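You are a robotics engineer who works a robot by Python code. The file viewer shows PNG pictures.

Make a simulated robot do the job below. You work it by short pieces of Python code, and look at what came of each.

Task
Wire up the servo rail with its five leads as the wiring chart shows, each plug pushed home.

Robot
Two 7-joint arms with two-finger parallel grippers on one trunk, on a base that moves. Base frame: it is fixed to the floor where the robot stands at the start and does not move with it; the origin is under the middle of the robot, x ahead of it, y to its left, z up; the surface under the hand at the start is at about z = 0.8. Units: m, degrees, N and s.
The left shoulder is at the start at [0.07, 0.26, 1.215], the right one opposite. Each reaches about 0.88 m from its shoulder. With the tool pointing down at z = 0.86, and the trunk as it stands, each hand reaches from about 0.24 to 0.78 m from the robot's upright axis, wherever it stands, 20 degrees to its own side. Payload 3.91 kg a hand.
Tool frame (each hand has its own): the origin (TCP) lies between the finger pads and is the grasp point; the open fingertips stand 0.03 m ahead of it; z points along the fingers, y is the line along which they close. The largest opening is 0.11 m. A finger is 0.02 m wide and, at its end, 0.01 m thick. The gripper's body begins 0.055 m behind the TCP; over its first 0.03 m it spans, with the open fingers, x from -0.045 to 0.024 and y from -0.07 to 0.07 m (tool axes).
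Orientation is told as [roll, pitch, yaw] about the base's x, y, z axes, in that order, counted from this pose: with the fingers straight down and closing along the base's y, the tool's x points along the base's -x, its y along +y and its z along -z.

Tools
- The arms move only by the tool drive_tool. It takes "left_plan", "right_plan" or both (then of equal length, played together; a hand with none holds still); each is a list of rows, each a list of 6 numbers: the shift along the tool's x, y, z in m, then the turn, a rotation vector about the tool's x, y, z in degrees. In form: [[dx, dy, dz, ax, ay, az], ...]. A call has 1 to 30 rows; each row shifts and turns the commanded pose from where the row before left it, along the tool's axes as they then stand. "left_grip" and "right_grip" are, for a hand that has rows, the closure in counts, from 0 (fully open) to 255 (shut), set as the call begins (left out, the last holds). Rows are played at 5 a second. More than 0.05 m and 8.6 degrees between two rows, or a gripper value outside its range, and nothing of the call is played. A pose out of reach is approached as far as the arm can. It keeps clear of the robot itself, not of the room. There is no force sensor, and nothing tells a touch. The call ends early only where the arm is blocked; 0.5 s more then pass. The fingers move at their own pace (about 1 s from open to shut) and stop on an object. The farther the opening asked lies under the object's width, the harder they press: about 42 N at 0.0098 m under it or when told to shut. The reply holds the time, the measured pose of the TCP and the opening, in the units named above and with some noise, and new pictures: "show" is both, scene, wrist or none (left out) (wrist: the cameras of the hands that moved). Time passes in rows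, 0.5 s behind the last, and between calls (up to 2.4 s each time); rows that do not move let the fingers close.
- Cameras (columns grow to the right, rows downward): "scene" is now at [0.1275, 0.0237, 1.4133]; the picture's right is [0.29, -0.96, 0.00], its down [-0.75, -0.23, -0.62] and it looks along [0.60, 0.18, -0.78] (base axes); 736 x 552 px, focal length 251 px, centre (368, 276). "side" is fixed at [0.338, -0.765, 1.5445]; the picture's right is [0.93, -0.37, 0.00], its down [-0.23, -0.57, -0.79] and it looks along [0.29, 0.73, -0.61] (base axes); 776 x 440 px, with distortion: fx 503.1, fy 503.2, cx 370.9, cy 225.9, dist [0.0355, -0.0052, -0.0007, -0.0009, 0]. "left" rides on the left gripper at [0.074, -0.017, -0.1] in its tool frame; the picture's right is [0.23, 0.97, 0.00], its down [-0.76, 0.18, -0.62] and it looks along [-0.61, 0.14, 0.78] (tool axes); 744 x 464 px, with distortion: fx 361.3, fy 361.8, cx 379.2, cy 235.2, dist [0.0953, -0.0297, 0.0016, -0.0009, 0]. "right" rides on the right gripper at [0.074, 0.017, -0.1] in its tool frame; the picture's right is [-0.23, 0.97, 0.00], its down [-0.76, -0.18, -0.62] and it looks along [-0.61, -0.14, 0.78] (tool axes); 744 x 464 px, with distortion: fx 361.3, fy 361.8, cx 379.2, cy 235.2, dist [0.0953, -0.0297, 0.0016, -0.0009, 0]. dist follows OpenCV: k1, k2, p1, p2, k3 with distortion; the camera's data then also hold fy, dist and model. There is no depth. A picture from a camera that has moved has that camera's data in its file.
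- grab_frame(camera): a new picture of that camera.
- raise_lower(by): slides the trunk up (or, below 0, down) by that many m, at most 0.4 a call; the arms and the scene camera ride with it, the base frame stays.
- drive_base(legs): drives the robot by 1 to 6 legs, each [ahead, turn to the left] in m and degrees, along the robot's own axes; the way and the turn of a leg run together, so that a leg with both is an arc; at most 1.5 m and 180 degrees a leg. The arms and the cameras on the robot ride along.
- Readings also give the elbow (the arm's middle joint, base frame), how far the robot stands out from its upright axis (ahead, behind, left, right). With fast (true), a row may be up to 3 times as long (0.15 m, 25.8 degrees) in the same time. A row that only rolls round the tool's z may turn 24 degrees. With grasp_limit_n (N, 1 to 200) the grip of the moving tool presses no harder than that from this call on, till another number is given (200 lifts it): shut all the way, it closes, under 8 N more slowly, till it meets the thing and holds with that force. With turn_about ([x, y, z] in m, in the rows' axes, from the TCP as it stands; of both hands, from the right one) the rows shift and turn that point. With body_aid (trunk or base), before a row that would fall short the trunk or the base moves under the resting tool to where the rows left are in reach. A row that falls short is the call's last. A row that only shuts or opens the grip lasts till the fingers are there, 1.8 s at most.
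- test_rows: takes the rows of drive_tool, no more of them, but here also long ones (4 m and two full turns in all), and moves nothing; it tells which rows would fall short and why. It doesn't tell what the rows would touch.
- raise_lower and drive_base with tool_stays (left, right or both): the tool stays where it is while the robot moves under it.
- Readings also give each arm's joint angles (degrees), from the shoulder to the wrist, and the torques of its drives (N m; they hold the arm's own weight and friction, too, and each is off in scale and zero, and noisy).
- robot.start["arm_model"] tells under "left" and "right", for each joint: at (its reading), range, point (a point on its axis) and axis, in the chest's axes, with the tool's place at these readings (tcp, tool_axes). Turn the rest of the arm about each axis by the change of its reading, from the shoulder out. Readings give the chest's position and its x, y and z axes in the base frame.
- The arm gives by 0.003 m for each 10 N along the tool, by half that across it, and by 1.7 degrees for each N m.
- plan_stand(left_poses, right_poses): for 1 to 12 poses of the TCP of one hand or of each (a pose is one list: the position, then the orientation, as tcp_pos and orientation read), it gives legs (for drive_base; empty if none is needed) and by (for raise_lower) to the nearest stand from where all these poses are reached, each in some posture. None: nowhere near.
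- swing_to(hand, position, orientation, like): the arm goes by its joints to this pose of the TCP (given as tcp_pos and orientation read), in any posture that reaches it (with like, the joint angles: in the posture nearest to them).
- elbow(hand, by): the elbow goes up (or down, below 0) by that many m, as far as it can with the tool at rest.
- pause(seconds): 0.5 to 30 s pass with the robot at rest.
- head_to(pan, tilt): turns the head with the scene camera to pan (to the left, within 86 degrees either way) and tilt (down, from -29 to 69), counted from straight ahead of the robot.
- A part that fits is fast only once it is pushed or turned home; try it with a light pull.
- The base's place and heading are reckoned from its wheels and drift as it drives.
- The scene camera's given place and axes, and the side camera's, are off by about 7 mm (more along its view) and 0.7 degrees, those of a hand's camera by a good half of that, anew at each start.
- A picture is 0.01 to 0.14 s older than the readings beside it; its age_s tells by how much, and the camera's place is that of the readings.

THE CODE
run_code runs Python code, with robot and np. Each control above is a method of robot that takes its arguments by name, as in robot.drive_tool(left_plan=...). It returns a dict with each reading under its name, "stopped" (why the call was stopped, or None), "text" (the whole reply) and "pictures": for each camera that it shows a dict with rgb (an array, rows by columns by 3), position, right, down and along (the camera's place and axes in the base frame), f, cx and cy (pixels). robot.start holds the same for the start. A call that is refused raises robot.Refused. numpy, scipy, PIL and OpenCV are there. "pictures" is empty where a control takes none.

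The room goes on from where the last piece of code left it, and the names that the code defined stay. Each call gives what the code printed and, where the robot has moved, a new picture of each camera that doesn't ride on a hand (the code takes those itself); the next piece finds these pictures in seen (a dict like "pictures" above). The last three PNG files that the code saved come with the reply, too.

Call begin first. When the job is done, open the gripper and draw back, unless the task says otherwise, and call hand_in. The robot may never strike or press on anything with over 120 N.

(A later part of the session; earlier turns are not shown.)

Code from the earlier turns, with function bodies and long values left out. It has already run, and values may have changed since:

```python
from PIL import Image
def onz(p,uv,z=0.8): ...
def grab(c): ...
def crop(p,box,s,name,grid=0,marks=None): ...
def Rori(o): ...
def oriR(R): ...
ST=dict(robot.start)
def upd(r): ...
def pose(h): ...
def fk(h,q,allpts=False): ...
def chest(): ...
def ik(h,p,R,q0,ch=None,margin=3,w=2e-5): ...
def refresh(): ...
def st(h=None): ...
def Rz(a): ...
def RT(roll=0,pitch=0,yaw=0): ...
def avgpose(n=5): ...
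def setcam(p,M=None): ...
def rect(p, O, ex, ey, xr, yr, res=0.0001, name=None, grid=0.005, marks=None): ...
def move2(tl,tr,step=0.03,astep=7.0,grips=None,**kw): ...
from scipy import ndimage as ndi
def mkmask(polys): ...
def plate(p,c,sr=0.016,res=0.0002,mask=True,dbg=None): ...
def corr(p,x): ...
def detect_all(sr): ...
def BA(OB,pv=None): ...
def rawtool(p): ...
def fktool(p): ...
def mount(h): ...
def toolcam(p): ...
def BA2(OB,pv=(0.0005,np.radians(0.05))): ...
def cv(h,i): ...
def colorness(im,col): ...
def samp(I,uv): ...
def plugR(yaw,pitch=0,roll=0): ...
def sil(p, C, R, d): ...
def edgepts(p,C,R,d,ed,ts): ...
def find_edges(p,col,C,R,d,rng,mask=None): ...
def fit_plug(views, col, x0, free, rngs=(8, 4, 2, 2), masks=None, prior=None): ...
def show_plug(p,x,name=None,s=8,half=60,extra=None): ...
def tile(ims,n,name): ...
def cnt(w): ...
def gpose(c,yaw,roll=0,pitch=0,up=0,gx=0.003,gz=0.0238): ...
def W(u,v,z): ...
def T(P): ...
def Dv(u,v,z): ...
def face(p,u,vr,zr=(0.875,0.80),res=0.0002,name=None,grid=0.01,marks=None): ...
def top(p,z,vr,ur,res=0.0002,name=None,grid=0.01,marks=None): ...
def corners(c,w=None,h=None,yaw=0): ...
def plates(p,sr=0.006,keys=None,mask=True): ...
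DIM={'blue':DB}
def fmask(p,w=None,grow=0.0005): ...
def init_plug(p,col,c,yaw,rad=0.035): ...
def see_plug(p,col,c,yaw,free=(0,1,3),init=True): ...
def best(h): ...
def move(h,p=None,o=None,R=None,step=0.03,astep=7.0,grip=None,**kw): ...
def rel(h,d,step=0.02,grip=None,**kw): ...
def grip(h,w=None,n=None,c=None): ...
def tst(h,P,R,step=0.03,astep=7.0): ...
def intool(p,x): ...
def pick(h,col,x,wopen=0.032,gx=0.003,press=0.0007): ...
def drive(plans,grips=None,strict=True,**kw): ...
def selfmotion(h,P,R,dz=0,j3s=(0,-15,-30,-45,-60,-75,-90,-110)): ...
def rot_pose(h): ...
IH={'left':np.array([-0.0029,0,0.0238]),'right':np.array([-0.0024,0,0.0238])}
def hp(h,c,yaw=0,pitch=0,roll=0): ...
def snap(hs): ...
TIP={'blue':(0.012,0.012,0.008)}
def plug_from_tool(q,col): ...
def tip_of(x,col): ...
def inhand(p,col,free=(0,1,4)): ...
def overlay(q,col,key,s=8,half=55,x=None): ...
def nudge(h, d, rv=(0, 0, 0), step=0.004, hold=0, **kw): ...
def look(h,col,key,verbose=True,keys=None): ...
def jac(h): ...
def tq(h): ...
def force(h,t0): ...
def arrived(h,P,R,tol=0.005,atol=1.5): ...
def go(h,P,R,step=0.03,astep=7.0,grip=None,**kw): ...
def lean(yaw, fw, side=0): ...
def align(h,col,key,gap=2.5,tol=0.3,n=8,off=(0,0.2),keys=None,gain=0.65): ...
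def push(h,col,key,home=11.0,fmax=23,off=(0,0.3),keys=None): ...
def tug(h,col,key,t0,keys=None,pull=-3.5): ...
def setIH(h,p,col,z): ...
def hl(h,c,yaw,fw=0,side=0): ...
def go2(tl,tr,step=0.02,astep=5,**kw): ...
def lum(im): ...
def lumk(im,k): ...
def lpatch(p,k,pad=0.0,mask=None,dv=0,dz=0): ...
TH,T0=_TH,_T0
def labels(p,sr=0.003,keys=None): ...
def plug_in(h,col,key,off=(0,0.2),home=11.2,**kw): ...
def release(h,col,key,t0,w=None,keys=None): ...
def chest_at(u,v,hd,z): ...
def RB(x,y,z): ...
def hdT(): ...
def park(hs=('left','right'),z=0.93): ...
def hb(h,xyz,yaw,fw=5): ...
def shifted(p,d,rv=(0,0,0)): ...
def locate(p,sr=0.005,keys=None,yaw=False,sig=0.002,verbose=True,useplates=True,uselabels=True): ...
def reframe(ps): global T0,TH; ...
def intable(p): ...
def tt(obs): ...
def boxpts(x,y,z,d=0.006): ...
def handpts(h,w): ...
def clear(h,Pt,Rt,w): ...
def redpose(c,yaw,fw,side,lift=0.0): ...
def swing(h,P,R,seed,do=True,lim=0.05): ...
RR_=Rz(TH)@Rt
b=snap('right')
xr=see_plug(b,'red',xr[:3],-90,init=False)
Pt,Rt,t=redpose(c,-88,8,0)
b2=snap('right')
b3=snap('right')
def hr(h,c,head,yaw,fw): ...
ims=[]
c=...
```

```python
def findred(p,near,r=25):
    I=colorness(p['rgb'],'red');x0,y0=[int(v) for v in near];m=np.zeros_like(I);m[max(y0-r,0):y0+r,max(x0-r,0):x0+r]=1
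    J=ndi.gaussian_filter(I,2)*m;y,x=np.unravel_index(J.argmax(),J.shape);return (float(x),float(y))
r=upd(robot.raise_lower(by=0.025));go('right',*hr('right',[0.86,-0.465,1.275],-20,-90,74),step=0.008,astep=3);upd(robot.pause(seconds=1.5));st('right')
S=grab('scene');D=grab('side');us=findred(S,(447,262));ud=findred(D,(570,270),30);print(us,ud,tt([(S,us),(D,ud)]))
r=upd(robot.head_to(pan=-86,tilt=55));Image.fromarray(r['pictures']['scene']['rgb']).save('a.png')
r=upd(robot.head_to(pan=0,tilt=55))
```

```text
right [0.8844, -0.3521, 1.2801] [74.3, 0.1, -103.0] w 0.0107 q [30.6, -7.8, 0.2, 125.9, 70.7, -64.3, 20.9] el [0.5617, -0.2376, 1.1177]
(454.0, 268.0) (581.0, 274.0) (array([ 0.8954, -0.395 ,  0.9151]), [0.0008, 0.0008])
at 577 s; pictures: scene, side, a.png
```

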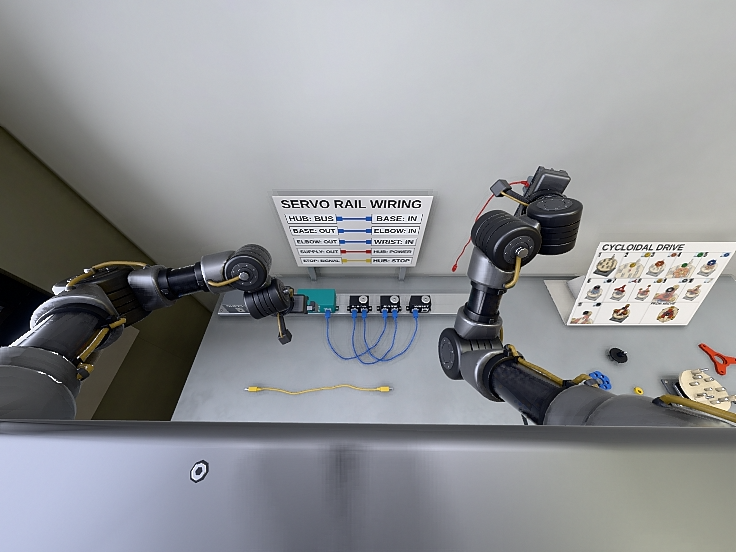

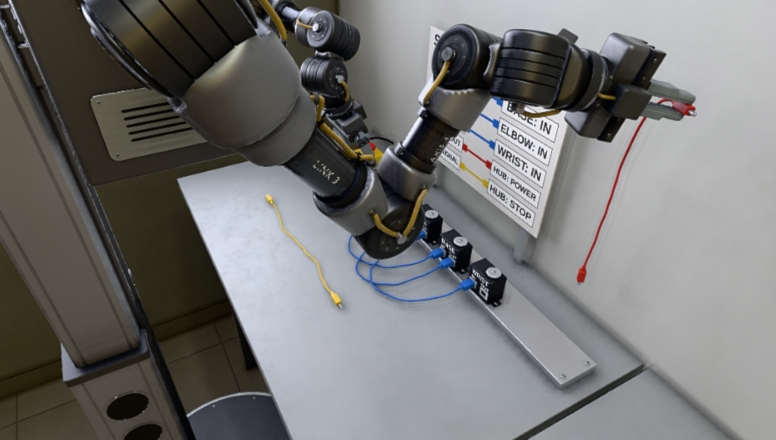

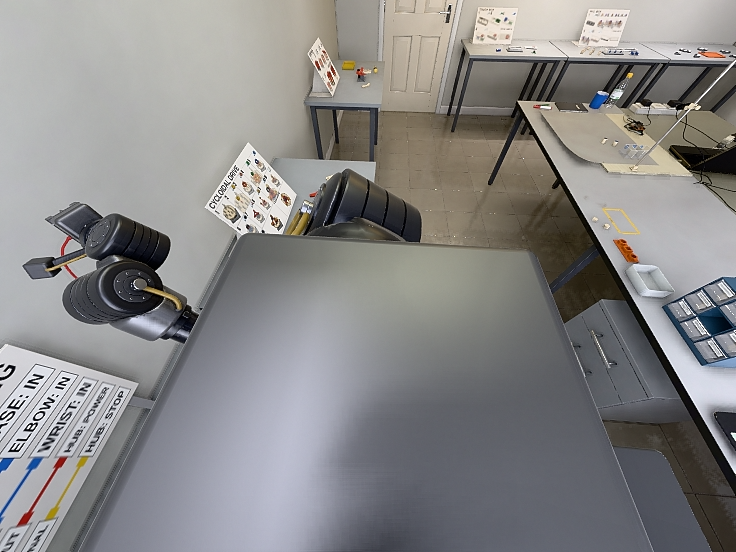

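```python
r=upd(robot.head_to(pan=-86,tilt=66));p=r['pictures']['scene'];Image.fromarray(p['rgb']).save('b.png');PB=p
r=upd(robot.head_to(pan=-86,tilt=55));p=r['pictures']['scene']
for uv in((590,228),(733,480),(520,105)): print('bench edge',[T(onz(p,uv,z)).round(2) for z in(0.75,0.85)])
for uv in((598,418),(660,450),(615,448),(700,545)): print(uv,[T(onz(p,uv,z)).round(2) for z in(0.0,0.3,0.5)])
r=upd(robot.head_to(pan=0,tilt=55))
```

```text
bench edge [array([-0.73, -1.13,  0.75]), array([-0.61, -1.02,  0.85])]
bench edge [array([-0.69, -0.17,  0.75]), array([-0.57, -0.17,  0.85])]
bench edge [array([-0.78, -2.53,  0.75]), array([-0.66, -2.26,  0.85])]
(598, 418) [array([-0.99, -0.4 ,  0.  ]), array([-0.75, -0.36,  0.3 ]), array([-0.59, -0.33,  0.5 ])]
(660, 450) [array([-1.25, -0.27,  0.  ]), array([-0.96, -0.25,  0.3 ]), array([-0.77, -0.24,  0.5 ])]
(615, 448) [array([-1.01, -0.27,  0.  ]), array([-0.77, -0.25,  0.3 ]), array([-0.61, -0.23,  0.5 ])]
(700, 545) [array([-1.22,  0.08,  0.  ]), array([-0.94,  0.04,  0.3 ]), array([-0.75,  0.01,  0.5 ])]
at 582 s; pictures: scene, side, b.png
```

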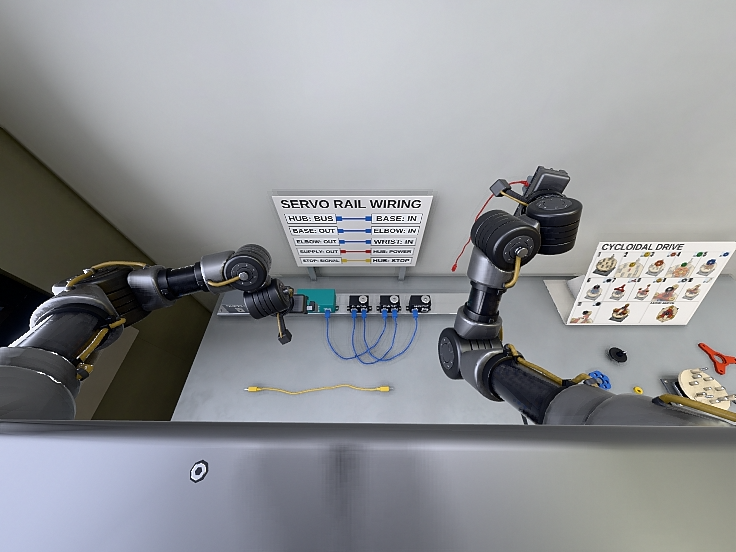

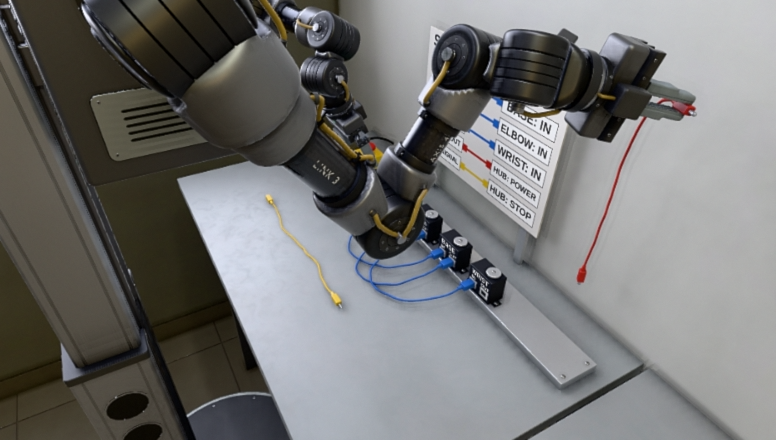

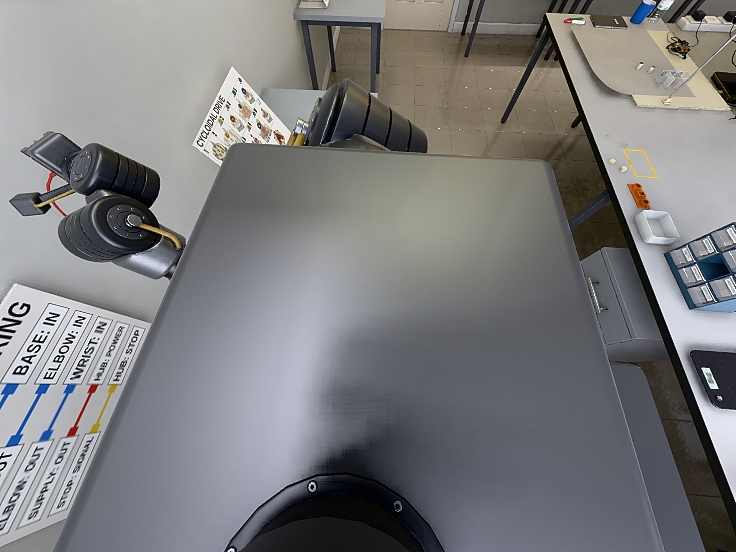

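```python
r=upd(robot.drive_base(legs=[[-0.385,0]]));print(hdT(),T([*ST['robot x, y, heading'][:2],0]))
swing('left',RB(0.42,0.23,0.97),Rz(hdT())@lean(0,25),[-10,3,-5,115,0,-85,5],lim=0.15)
print(ST['stands out'])
```

```text
-0.3769410777698008 [-0.1455 -0.0839  0.0004]
q1 [ -7.   7. -10. 122.  -0. -89.  13.] err 0.0 dev 0.182 min z 0.97 max u 0.35
[0.628, 0.284, 0.517, 0.385]
at 585 s; pictures: scene, side
```

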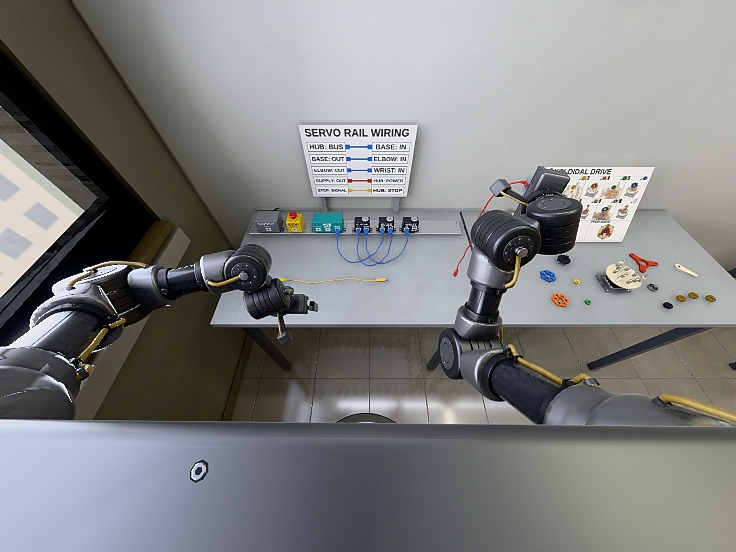

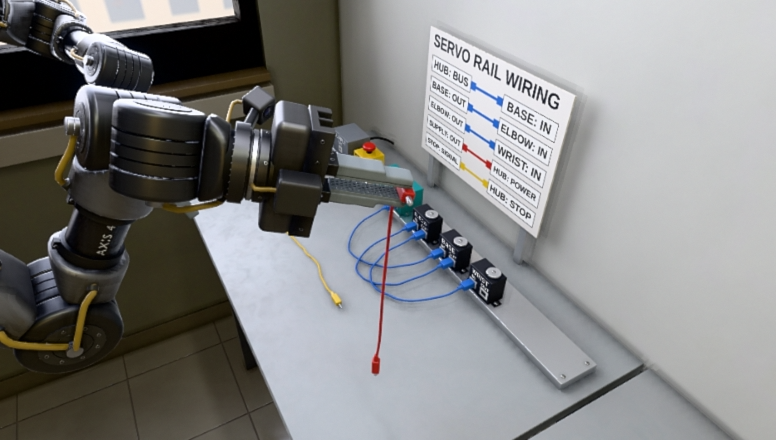

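```python
swing('left',RB(0.42,0.23,0.97),Rz(hdT())@lean(0,25),[-10,3,-5,115,0,-85,5],lim=0.2)
print(ST['stands out'],ST['left_joint angles'])
assert abs(ST['left_joint angles'][6])<60
r=upd(robot.drive_base(legs=[[0,57]]));upd(robot.pause(seconds=2));print(hdT(),T([*ST['robot x, y, heading'][:2],0]),T(pose('right')[0]),T(pose('left')[0]))
r=upd(robot.head_to(pan=-35,tilt=55))
```

```text
q1 [ -7.   7. -10. 122.  -0. -89.  13.] err 0.0 dev 0.182 min z 0.97 max u 0.35
left [0.2565, 0.174, 0.97] [0.1, -25.1, 6.4] w 0.1102 q [-7.7, 6.9, -10.4, 122.2, -1.3, -88.7, 13.7] el [-0.1172, 0.1991, 1.0478]
[0.631, 0.284, 0.359, 0.385] [-7.7, 6.9, -10.4, 122.2, -1.3, -88.7, 13.7]
57.8230589222302 [-0.1427 -0.085   0.0004] [0.4799 0.2241 1.2806] [-0.1151  0.3928  0.9703]
at 597 s; pictures: scene, side
```

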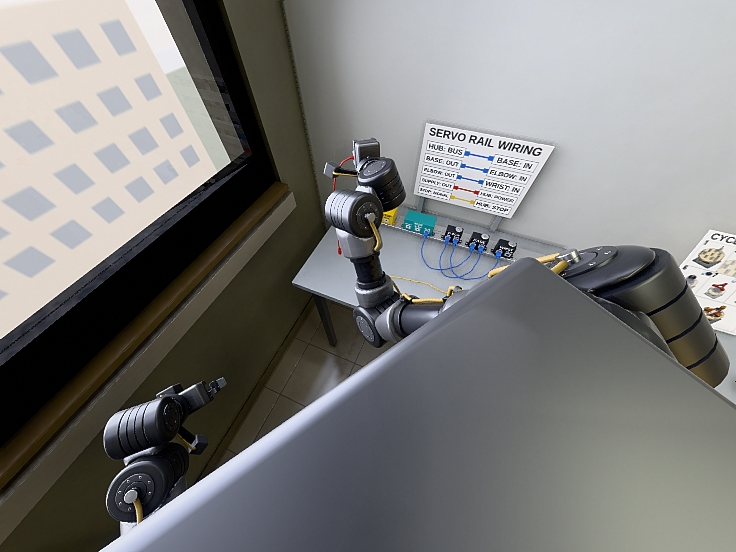

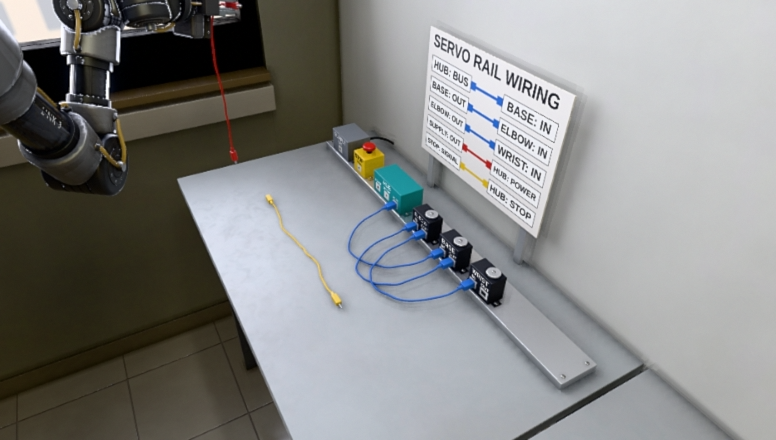

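```python
ims=[]
for c,hd,fw in(([0.478,0.225,1.19],33,68),([0.47,0.18,1.13],26,60),([0.462,0.09,1.04],14,48),([0.455,0.0,0.95],5,30),([0.45,-0.07,0.86],0,12),([0.447,-0.11,0.815],0,4)):
    go('right',*hr('right',c,hd,-90,fw),step=0.012,astep=3);st('right');ims.append(crop(grab('side'),(150,60,400,360),1.3,None))
tile(ims,6,'a')
```

```text
right [0.4258, 0.2657, 1.1987] [68.1, 0.0, -50.1] w 0.0107 q [20.3, -8.7, -4.6, 123.6, 69.4, -55.6, 30.6] el [0.149, 0.0175, 1.0888]
right [0.4239, 0.2263, 1.1434] [59.8, 0.1, -57.2] w 0.0107 q [17.8, -8.1, -5.4, 123.0, 83.3, -53.2, 24.6] el [0.1408, 0.0013, 1.0767]
Traceback (most recent call last):
  File "code87", line 4, in <module>
    go('right',*hr('right',c,hd,-90,fw),step=0.012,astep=3);st('right');ims.append(crop(grab('side'),(150,60,400,360),1.3,None))
    ~~^^^^^^^^^^^^^^^^^^^^^^^^^^^^^^^^^^^^^^^^^^^^^^^^^^^^^
  File "code41", line 9, in go
    else: raise RuntimeError(t)
          ^^^^^^^^^^^^^^^^^^^^^
RuntimeError: right hand would fall short: row 7, 8, 9, 10, 11, 12, 13, 14, 16, 19, 25, 26 (row 7: the arm would meet the robot's body; short by 0.003 m and 0.0 degrees; another posture of the arm reaches the last pose; with body_aid the robot looks for a place from which the rows are in reach)
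at 602 s; pictures: scene, side
```

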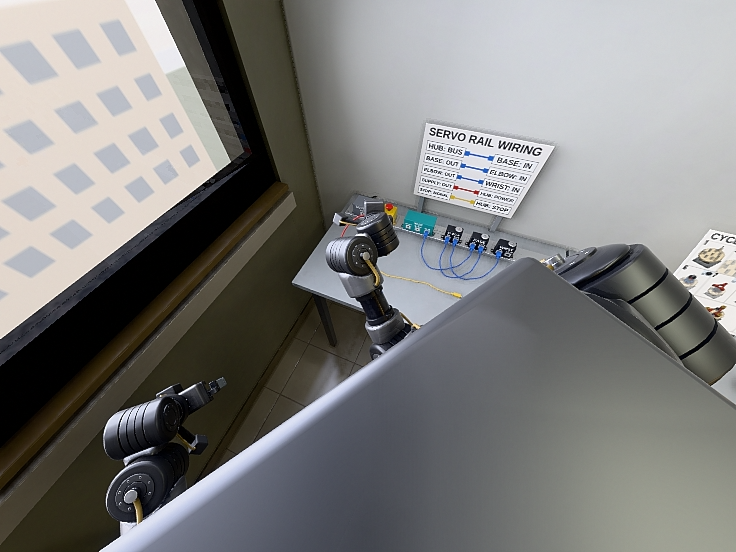

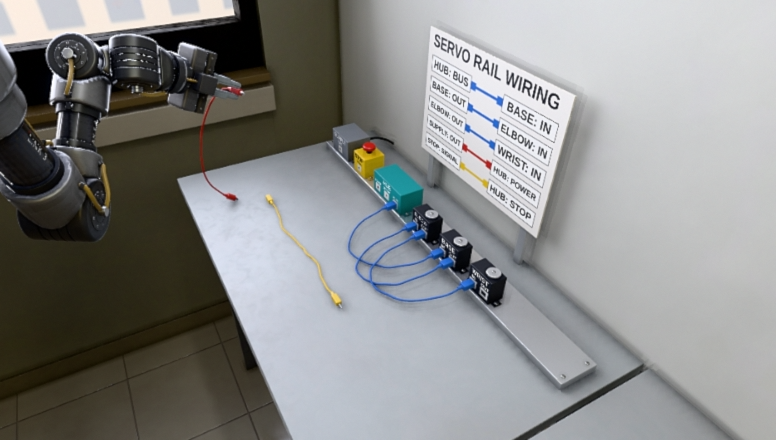

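```python
go('right',*hr('right',[0.475,0.215,1.19],40,-90,68),step=0.01,astep=3);st('right')
go('right',*hr('right',[0.475,0.215,1.20],52,-90,68),step=0.01,astep=3);st('right')
for c,hd,fw in(([0.465,0.13,1.15],42,60),([0.462,0.07,1.06],34,48)):
    t=hr('right',c,hd,-90,fw);print(tst('right',*t,0.012,3),ik('right',*t,np.array(ST['right_joint angles']))[0].round(0))
```

```text
right [0.4275, 0.2519, 1.1979] [68.0, -0.4, -43.0] w 0.0107 q [15.9, -2.3, -3.7, 127.5, 58.2, -65.7, 41.2] el [0.1731, -0.0258, 1.0701]
clock: 605.7
left_tcp_pos: [-0.1613, 0.3751, 0.9699]
left_orientation: [0.0, -25.1, 64.2]
left_gripper_width: 0.1102
left_joint angles: [-7.7, 6.8, -10.3, 122.1, -1.3, -88.7, 13.7]
left_joint torques: [6.05, 0.2, -0.31, 5.92, 0.32, 0.42, -0.08]
left_elbow: [-0.3822, 0.0734, 1.0464]
right_tcp_pos: [0.4309, 0.2511, 1.2093]
right_orientation: [68.0, 0.2, -32.8]
right_gripper_width: 0.0107
right_joint angles: [11.4, 19.7, 9.7, 128.8, -37.8, -69.4, 139.7]
right_joint torques: [11.7, 10.01, 2.95, 2.16, 0.76, 0.49, 0.12]
right_elbow: [0.2985, -0.1195, 1.0854]
right joints allow a turn about the tool's z of: [50.0, -330.0]
trunk travel left (down, up): [-0.935, 0.005]
robot x, y, heading: [-0.1313, -0.1027, 64.7]
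stands out: [0.598, 0.284, 0.359, 0.458]
chest position: [-0.1335, -0.1029, 1.4263]
chest axes: [[0.4332, 0.9013, -0.0001], [-0.9013, 0.4332, -0.0002], [-0.0001, 0.0002, 1.0]]
head pan, tilt: [-35.0, 55.0]
Traceback (most recent call last):
  File "code88", line 3, in <module>
    go('right',*hr('right',[0.475,0.215,1.20],52,-90,68),step=0.01,astep=3);st('right')
    ~~^^^^^^^^^^^^^^^^^^^^^^^^^^^^^^^^^^^^^^^^^^^^^^^^^^^^^^^^^^^^^^^^^^^^^
  File "code41", line 10, in go
    r=move(h,P,R=R,step=step*f,astep=astep*f,grip=grip,**kw);arrived(h,P,R)
                                                             ~~~~~~~^^^^^^^
  File "code41", line 4, in arrived
    if d>tol or a>atol: print(ST['text']);raise RuntimeError('%s not there: %.4f m %.1f deg'%(h,d,a))
                                          ^^^^^^^^^^^^^^^^^^^^^^^^^^^^^^^^^^^^^^^^^^^^^^^^^^^^^^^^^^^
RuntimeError: right not there: 0.0011 m 1.7 deg
at 606 s; pictures: scene, side
```

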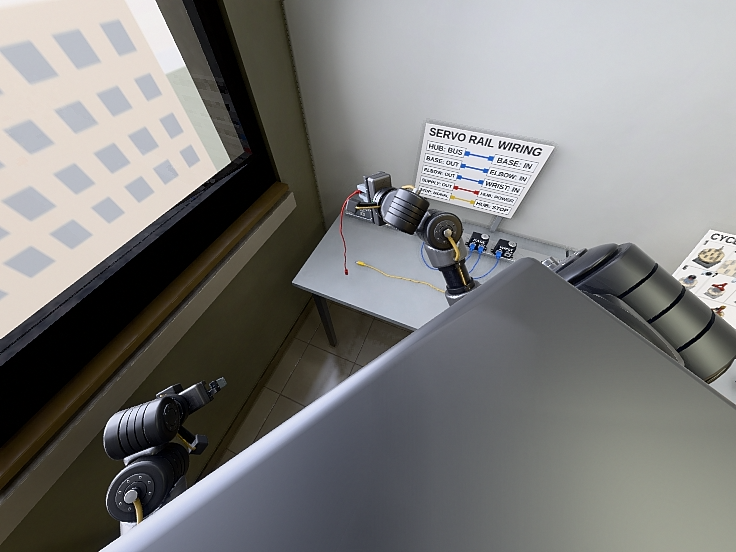

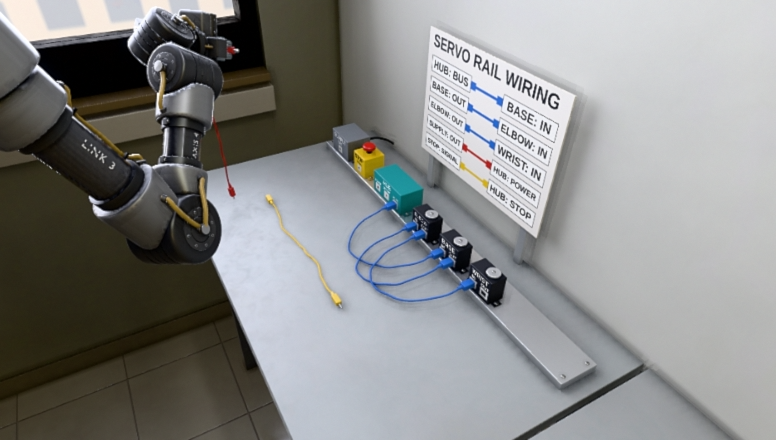

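```python
refresh();ims=[]
for c,hd,fw in(([0.47,0.10,1.18],36,64),([0.465,0.04,1.10],29,54),([0.458,-0.02,1.0],20,40),([0.452,-0.08,0.90],10,22),([0.447,-0.125,0.83],2,8)):
    go('right',*hr('right',c,hd,-90,fw),step=0.012,astep=3);st('right');ims.append(crop(grab('side'),(150,60,400,360),1.3,None));tile(ims,6,'a')
```

```text
right [0.4355, 0.1403, 1.1918] [64.2, -0.1, -47.4] w 0.0107 q [-1.3, 21.0, 16.6, 141.9, -33.8, -81.2, 143.7] el [0.2718, -0.1942, 1.0749]
right [0.4405, 0.0868, 1.1133] [53.9, -0.2, -53.9] w 0.0107 q [-7.1, 10.9, 29.7, 138.8, -50.2, -79.4, 149.8] el [0.2005, -0.2108, 1.0546]
right [0.4386, 0.0293, 1.0192] [39.6, 0.0, -63.3] w 0.0107 q [-12.0, 11.7, 33.1, 130.2, -66.9, -80.8, 171.9] el [0.1913, -0.2396, 1.0619]
right [0.4492, -0.0272, 0.9232] [22.3, 0.5, -73.2] w 0.0107 q [-6.9, -0.9, 50.3, 113.7, -57.7, -83.0, 147.1] el [0.1379, -0.1836, 1.0478]
right [0.4556, -0.0713, 0.8552] [8.0, -0.2, -81.0] w 0.0107 q [-2.3, 0.4, 58.9, 97.2, -55.3, -87.0, 142.0] el [0.1591, -0.1669, 1.0457]
at 620 s; pictures: scene, side, a.png
```

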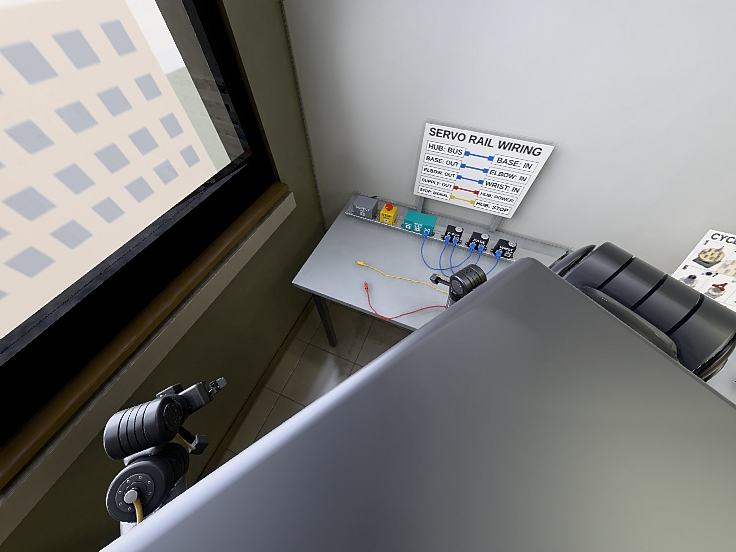

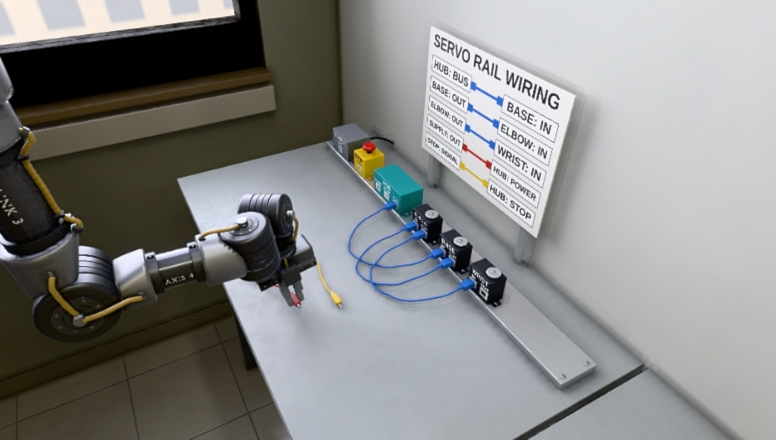

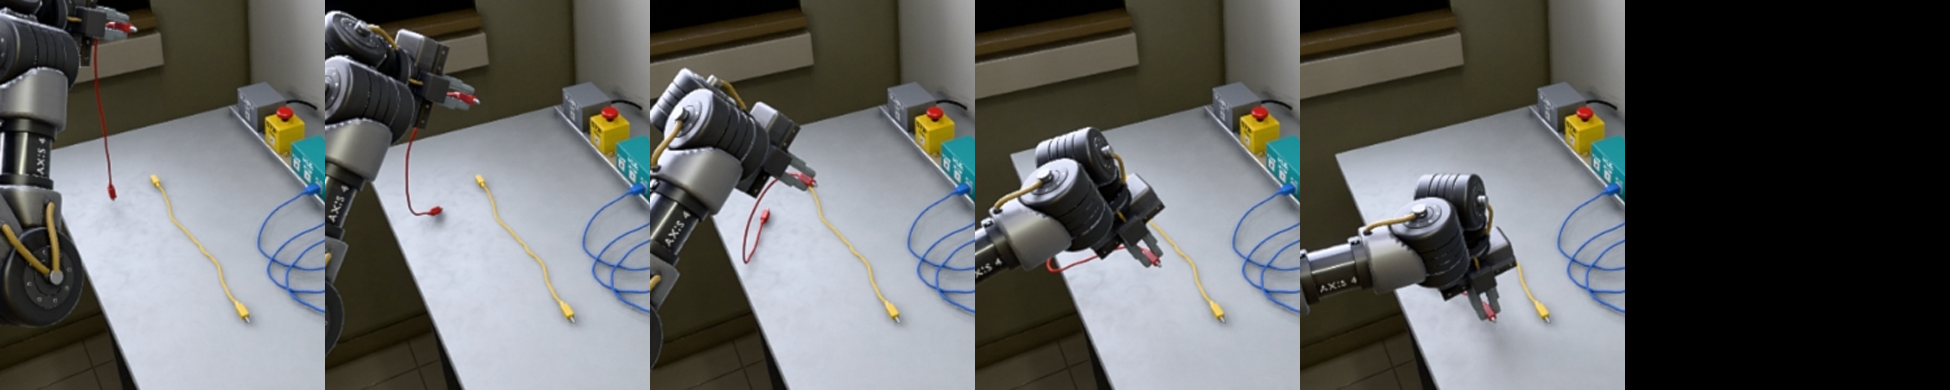

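```python
r=upd(robot.drive_base(legs=[[0,-30]],tool_stays='right'));print(hdT());st('right')
r=upd(robot.head_to(pan=-22,tilt=55))
go('right',*hr('right',[0.46,-0.235,0.82],0,-90,3),step=0.012,astep=3);st('right')
S=grab('scene');D=grab('side');tile([crop(S,(250,200,560,400),3,None),crop(D,(150,150,400,400),2.4,None)],2,'a')
```

```text
26.923058922230197
right [0.455, -0.0774, 0.8569] [7.9, 0.0, -81.8] w 0.0107 q [13.4, 8.2, 3.5, 78.6, -42.1, -83.5, 152.8] el [0.1965, -0.2634, 1.0687]
right [0.4827, -0.178, 0.843] [3.1, 0.0, -82.9] w 0.0107 q [12.5, 9.3, 22.3, 74.5, -45.3, -85.0, 138.2] el [0.2004, -0.2808, 1.0715]
at 629 s; pictures: scene, side, a.png
```

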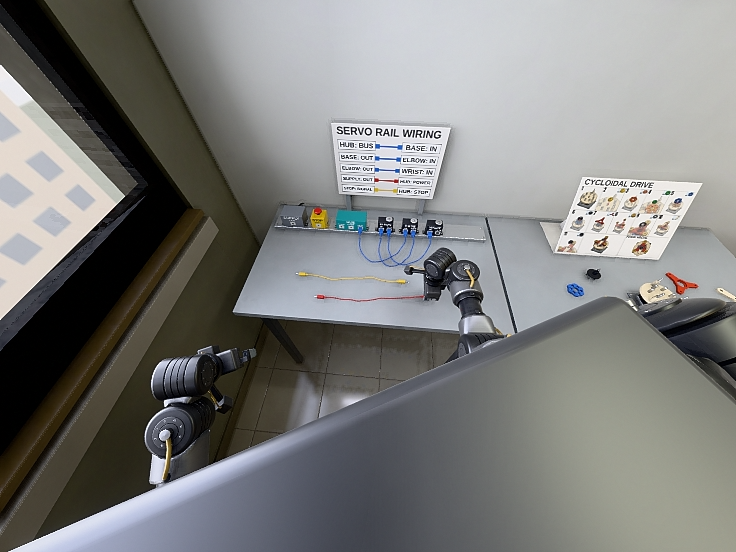

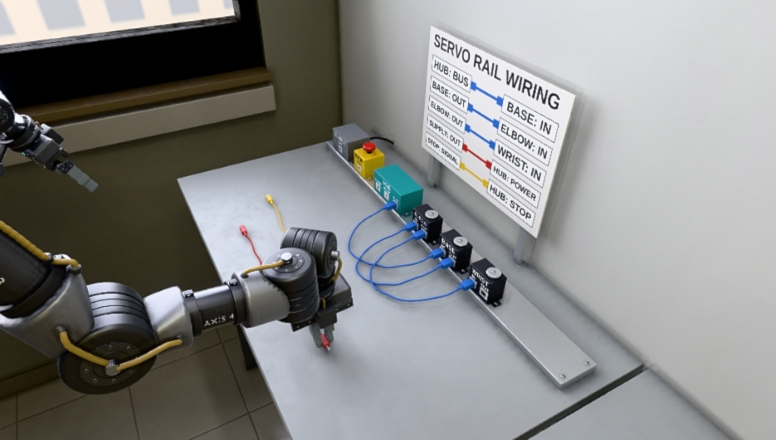

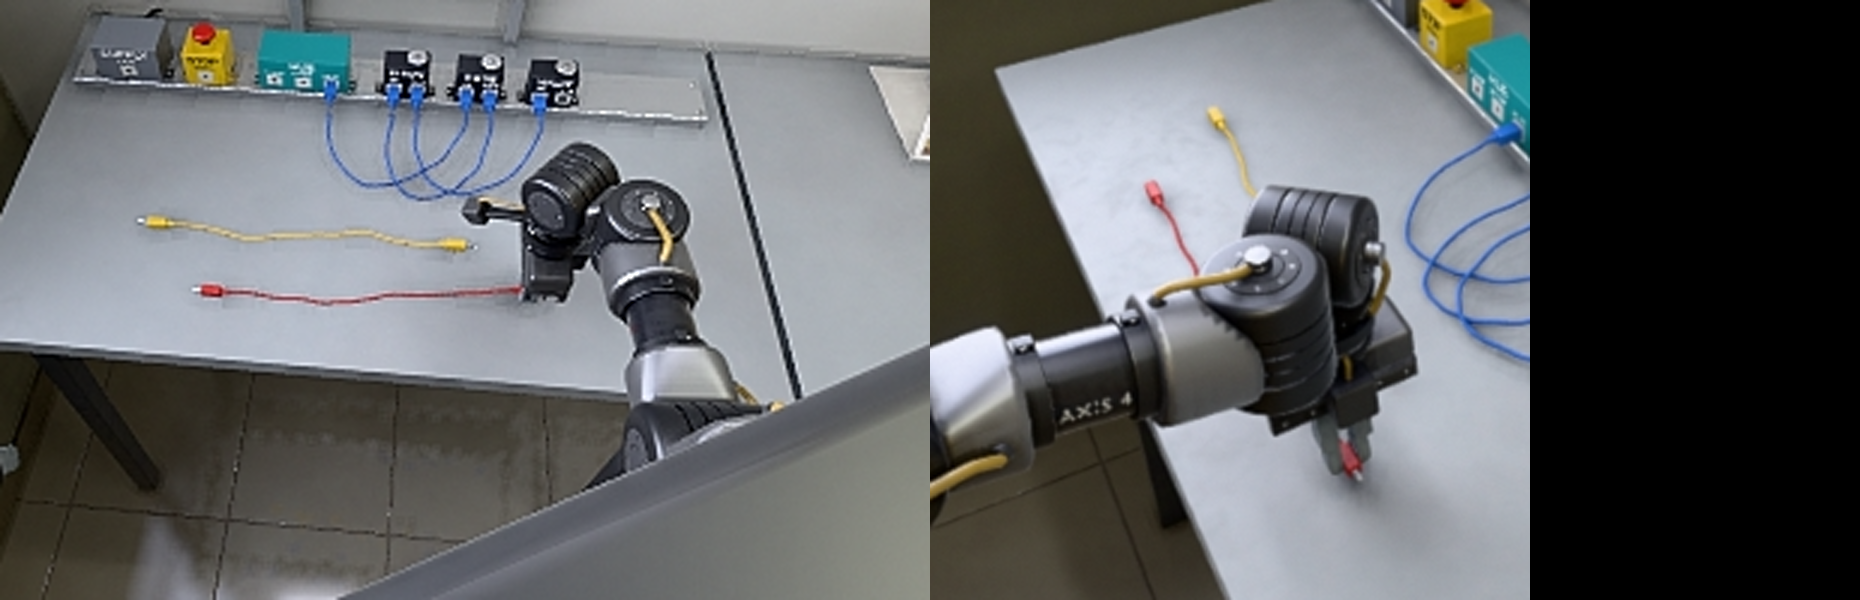

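```python
go('right',*hr('right',[0.46,-0.235,0.8072],0,-90,0),step=0.004,astep=2)
grip('right',0.035);rel('right',[0,0,0.05]);b=snap('right');xr=see_plug(b,'red',[0.46,-0.235,0.806],-90)
D=grab('side');pl=T(onz(D,findred(D,(244,230),12),0.806));print(pl)
go('right',W(0.44,-0.2,0.92),lean(-60,10),step=0.02,astep=5)
def base_to(u,v,hd):
    b0=T([*ST['robot x, y, heading'][:2],0]);dd=np.array([u,v])-b0[:2];an=np.degrees(np.arctan2(dd[1],dd[0]));L=float(np.linalg.norm(dd))
    if abs(an)>100: an=an-180*np.sign(an);L=-L
    print('legs',[[0,an-hdT()],[L,0],[0,hd-an]])
    upd(robot.drive_base(legs=[[0,float(an-hdT())],[L,0],[0,float(hd-an)]]));print(hdT(),T([*ST['robot x, y, heading'][:2],0]))
park(['right']);st()
base_to(0.09,-0.03,-3);upd(robot.head_to(pan=0,tilt=55));st()
```

```text
right red [ 460.4 -236.4  806. ] [-92.   0.   0.] err 0.27 [72]
[0.4257 0.164  0.8064]
left [0.0884, 0.3221, 0.9695] [0.1, -25.0, 33.4] w 0.1102 q [-7.7, 6.6, -10.1, 122.1, -1.3, -88.7, 13.1] el [-0.2566, 0.1698, 1.0457]
right [0.368, -0.0251, 0.9281] [0.1, -22.2, 33.7] w 0.0348 q [5.8, 7.6, -4.2, 104.6, -69.6, -83.4, 75.6] el [0.1533, -0.2814, 1.053]
legs [[0, np.float64(-13.293682325404609)], [0.2394073311339794, 0], [0, np.float64(-16.629376596825587)]]
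-3.576941077769801 [ 0.0984 -0.0255  0.0004]
left [0.5034, 0.2396, 0.9706] [0.1, -25.0, 3.1] w 0.1102 q [-7.7, 6.6, -10.2, 122.1, -1.3, -88.8, 13.2] el [0.1309, 0.2838, 1.0478]
right [0.5685, -0.2011, 0.9279] [0.2, -22.1, 3.3] w 0.0348 q [5.8, 7.8, -4.4, 104.5, -69.2, -83.1, 75.7] el [0.2564, -0.3155, 1.0539]
at 644 s; pictures: scene, side
```

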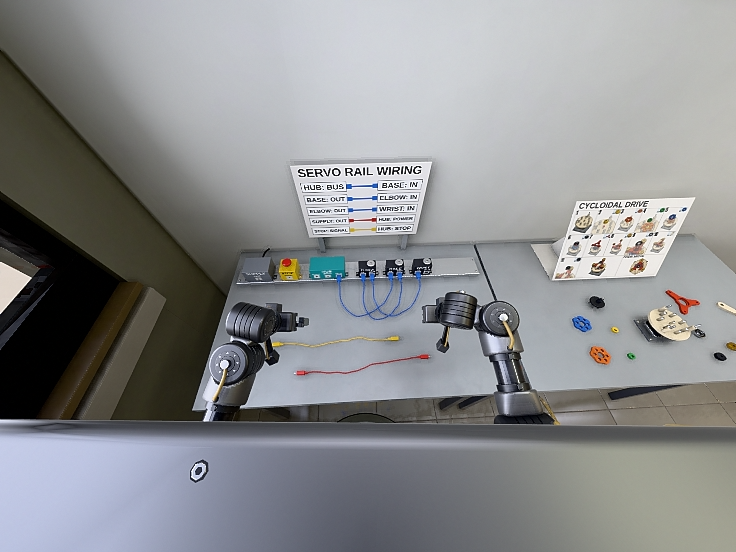

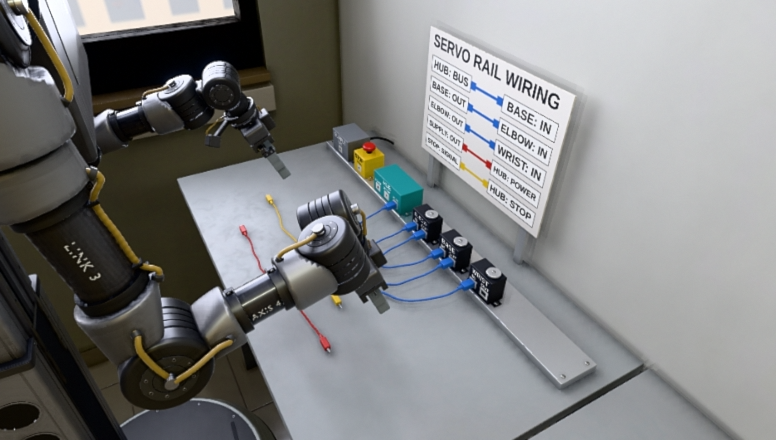

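```python
swing('right',RB(0.46,-0.23,0.94),Rz(hdT())@lean(0,22),[0,3,-5,108,0,-85,5],lim=0.12)
VL=[];VRr=[]
for (ul,vl,ur,vr,yl,up) in((0.47,0.175,0.50,-0.24,20,0.05),(0.44,0.165,0.47,-0.236,55,0.04),(0.426,0.164,0.46,-0.236,90,0.035)):
    go2(gpose([ul,vl,0.806],yl,up=up),gpose([ur,vr,0.806],-yl,up=up),grips={'left':cnt(0.06),'right':cnt(0.06)})
    a,b=snap(['left','right']);VL.append(a);VRr.append(b)
st()
xl=see_plug(a,'red',[0.426,0.164,0.806],90);xr=see_plug(b,'red',[0.46,-0.236,0.806],-90)
for V,x in((VL,xl),(VRr,xr)):
    print(fit_plug(V,'red',x,(0,1,2,3,6,7,8),masks=[fmask(p) for p in V]))
    for p in V: print(fit_plug([p],'red',x,(0,1,3,6,7,8),masks=[fmask(p)]))
tile([show_plug(p,x,s=5,half=48,extra=TIP['red']) for V,x in((VL,xl),(VRr,xr)) for p in V],3,'a')
```

```text
q1 [ -1.   4.  -9. 110.   1. -87.   9.] err 0.0 dev 0.015 min z 0.927 max u 0.555
right [0.5736, -0.2178, 0.939] [0.2, -22.1, 3.4] w 0.0348 q [-1.2, 2.8, -5.5, 110.3, -10.0, -86.7, 16.1] el [0.2053, -0.2846, 1.0437]
left [0.4039, 0.2084, 0.8654] [0.2, -0.2, 96.7] w 0.0594 q [-10.0, 9.2, -25.6, 109.4, 30.4, -97.5, 90.1] el [0.1108, 0.2939, 1.0523]
right [0.4848, -0.1785, 0.8645] [0.0, 0.2, -83.1] w 0.0594 q [-1.9, 4.2, -23.4, 100.4, 26.0, -97.6, 84.3] el [0.1999, -0.2848, 1.0452]
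left red [428.6 154.4 806. ] [90.1  0.   0. ] err 0.28 [72]
right red [ 457.  -239.2  806. ] [-92.9   0.    0. ] err 0.29 [72]
(array([ 0.4287,  0.1547,  0.8078, 89.1074,  0.    ,  0.    ,  0.0244,  0.0112,  0.0087]), 0.26547636628675486, [63, 66, 65])
(array([ 0.4288,  0.1549,  0.806 , 89.0557,  0.    ,  0.    ,  0.0248,  0.0107,  0.0125]), 0.04822333315208654, [70])
(array([ 0.4293,  0.1552,  0.806 , 89.1438,  0.    ,  0.    ,  0.0243,  0.011 ,  0.0107]), 0.037698148980775524, [69])
(array([ 0.4286,  0.1543,  0.806 , 88.9471,  0.    ,  0.    ,  0.0234,  0.0111,  0.0141]), 0.05548002852778024, [74])
(array([  0.4575,  -0.2374,   0.8128, -91.3126,   0.    ,   0.    ,   0.0231,   0.0109,   0.0067]), 0.19171051664952093, [58, 58, 58])
(array([  0.4584,  -0.2391,   0.806 , -91.1676,   0.    ,   0.    ,   0.0246,   0.0109,   0.0102]), 0.035490057930232126, [69])
(array([  0.4585,  -0.2384,   0.806 , -91.2552,   0.    ,   0.    ,   0.0246,   0.011 ,   0.0114]), 0.051240961438804536, [71])
(array([  0.4568,  -0.2398,   0.806 , -91.1732,   0.    ,   0.    ,   0.0242,   0.0111,   0.0101]), 0.05103058101059686, [70])
at 654 s; pictures: scene, side, a.png
```

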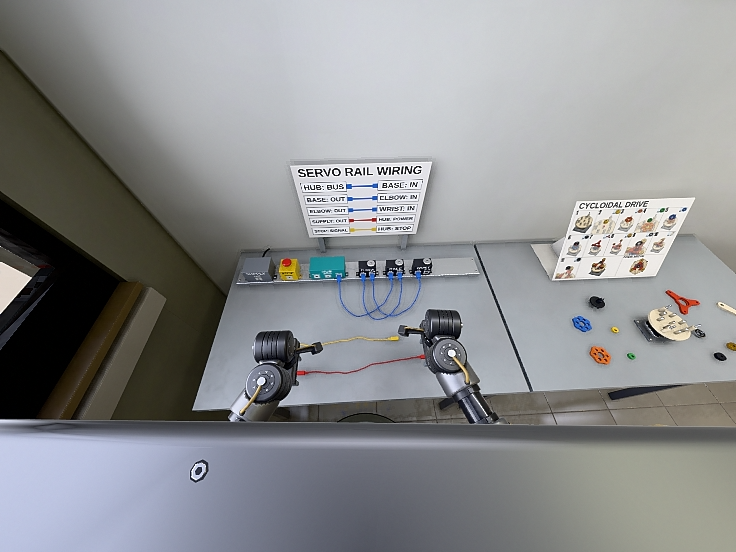

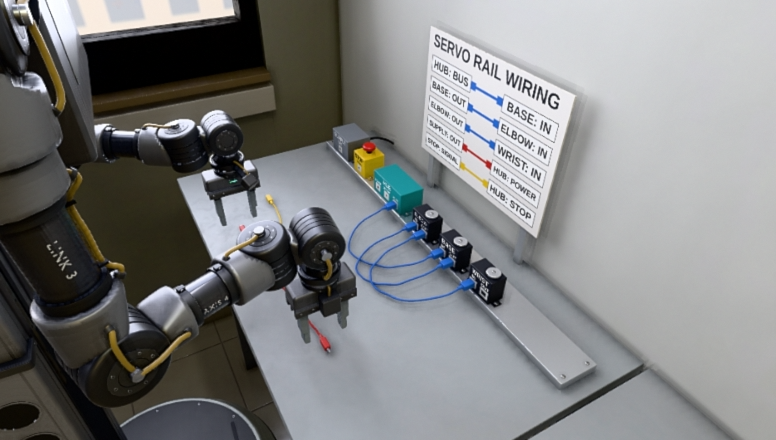

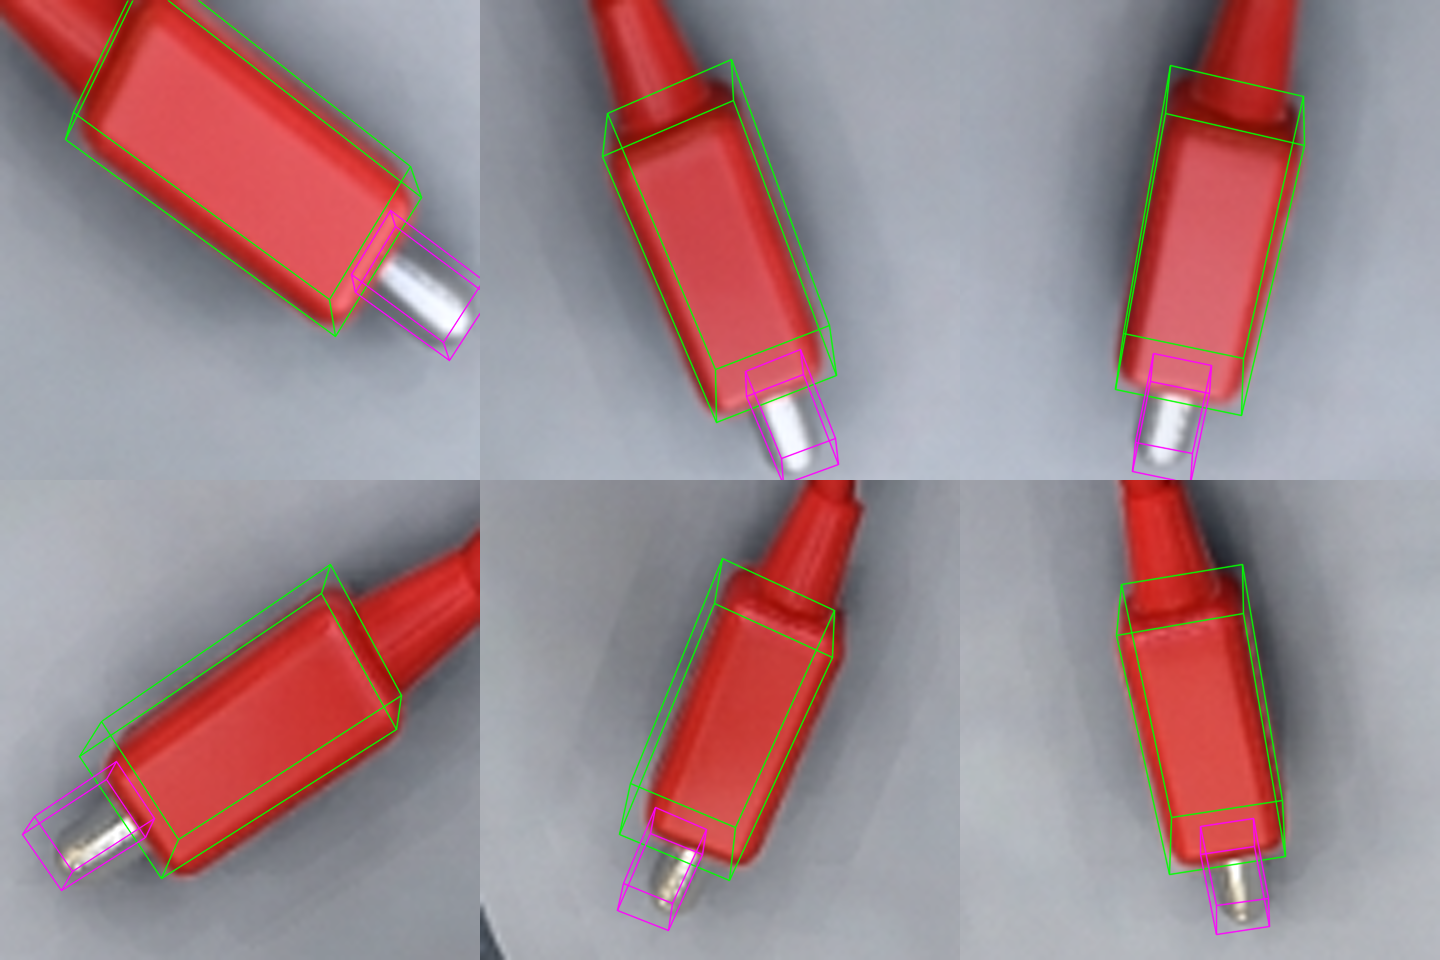

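```python
DIM['red']=[0.0246,0.0111,0.011];RR=0.0015
xl=see_plug(a,'red',xl[:3],xl[3],init=False);xr=see_plug(b,'red',xr[:3],xr[3],init=False)
xl,PL=pick('left','red',xl,wopen=0.028,press=0.0012)
xr,PR=pick('right','red',xr,wopen=0.028,press=0.0012)
setIH('left',PL[3],'red',0.0251);setIH('right',PR[3],'red',0.0248)
tile([overlay(p,'red',None,4,60) for p in(PL[2],PL[3],PR[2],PR[3])],4,'a')
```

```text
left red [428.6 154.8 806. ] [88.9  0.   0. ] err 0.17 [66]
right red [ 456.8 -239.6  806. ] [-91.2   0.    0. ] err 0.05 [66]
left red [428.4 155.  806. ] [89.3  0.   0. ] err 0.1 [66]
left red [427.8 155.2 806. ] [89.2  0.   0. ] err 0.07 [66]
 in tool [-0.0021  0.      0.0288] [-0.0968 -0.0173  0.337 ]
left red [428.7 155.  806. ] [89.1  0.   0. ] err 0.09 [66]
 in tool [-0.0031  0.0001  0.0238] [ 0.0207  0.0565 -0.2073] tcp [0.4288 0.1519 0.8298]
left red [428.7 155.1 805.8] [89.1  0.   0. ] err 0.08 [66]
 in tool, z free [-0.0033  0.0001  0.024 ] [ 0.0207  0.0565 -0.2459]
 width 0.0106 tcp [0.4287 0.1514 0.8299]
right red [ 457.3 -238.6  806. ] [-91.4   0.    0. ] err 0.08 [66]
right red [ 457.8 -239.8  806. ] [-91.3   0.    0. ] err 0.14 [66]
 in tool [-0.0048  0.0002  0.0287] [-0.0848  0.244   0.2229]
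right red [ 458.  -238.9  806. ] [-91.5   0.    0. ] err 0.13 [67]
 in tool [-0.0025 -0.0001  0.024 ] [ 0.2557 -0.1653 -0.0473] tcp [ 0.4583 -0.2365  0.83  ]
right red [ 457.  -242.4  801. ] [-90.5   0.    0. ] err 0.22 [66]
 in tool, z free [-0.0061 -0.0011  0.029 ] [ 0.2528 -0.1695  0.9148]
 width 0.0109 tcp [ 0.4594 -0.2366  0.8305]
left IH [-3.9291  0.     25.1   ] 0.03926030237712066 [5]
right IH [-2.6943  0.     24.8   ] 0.046361925064104526 [4]
at 664 s; pictures: scene, side, a.png
```

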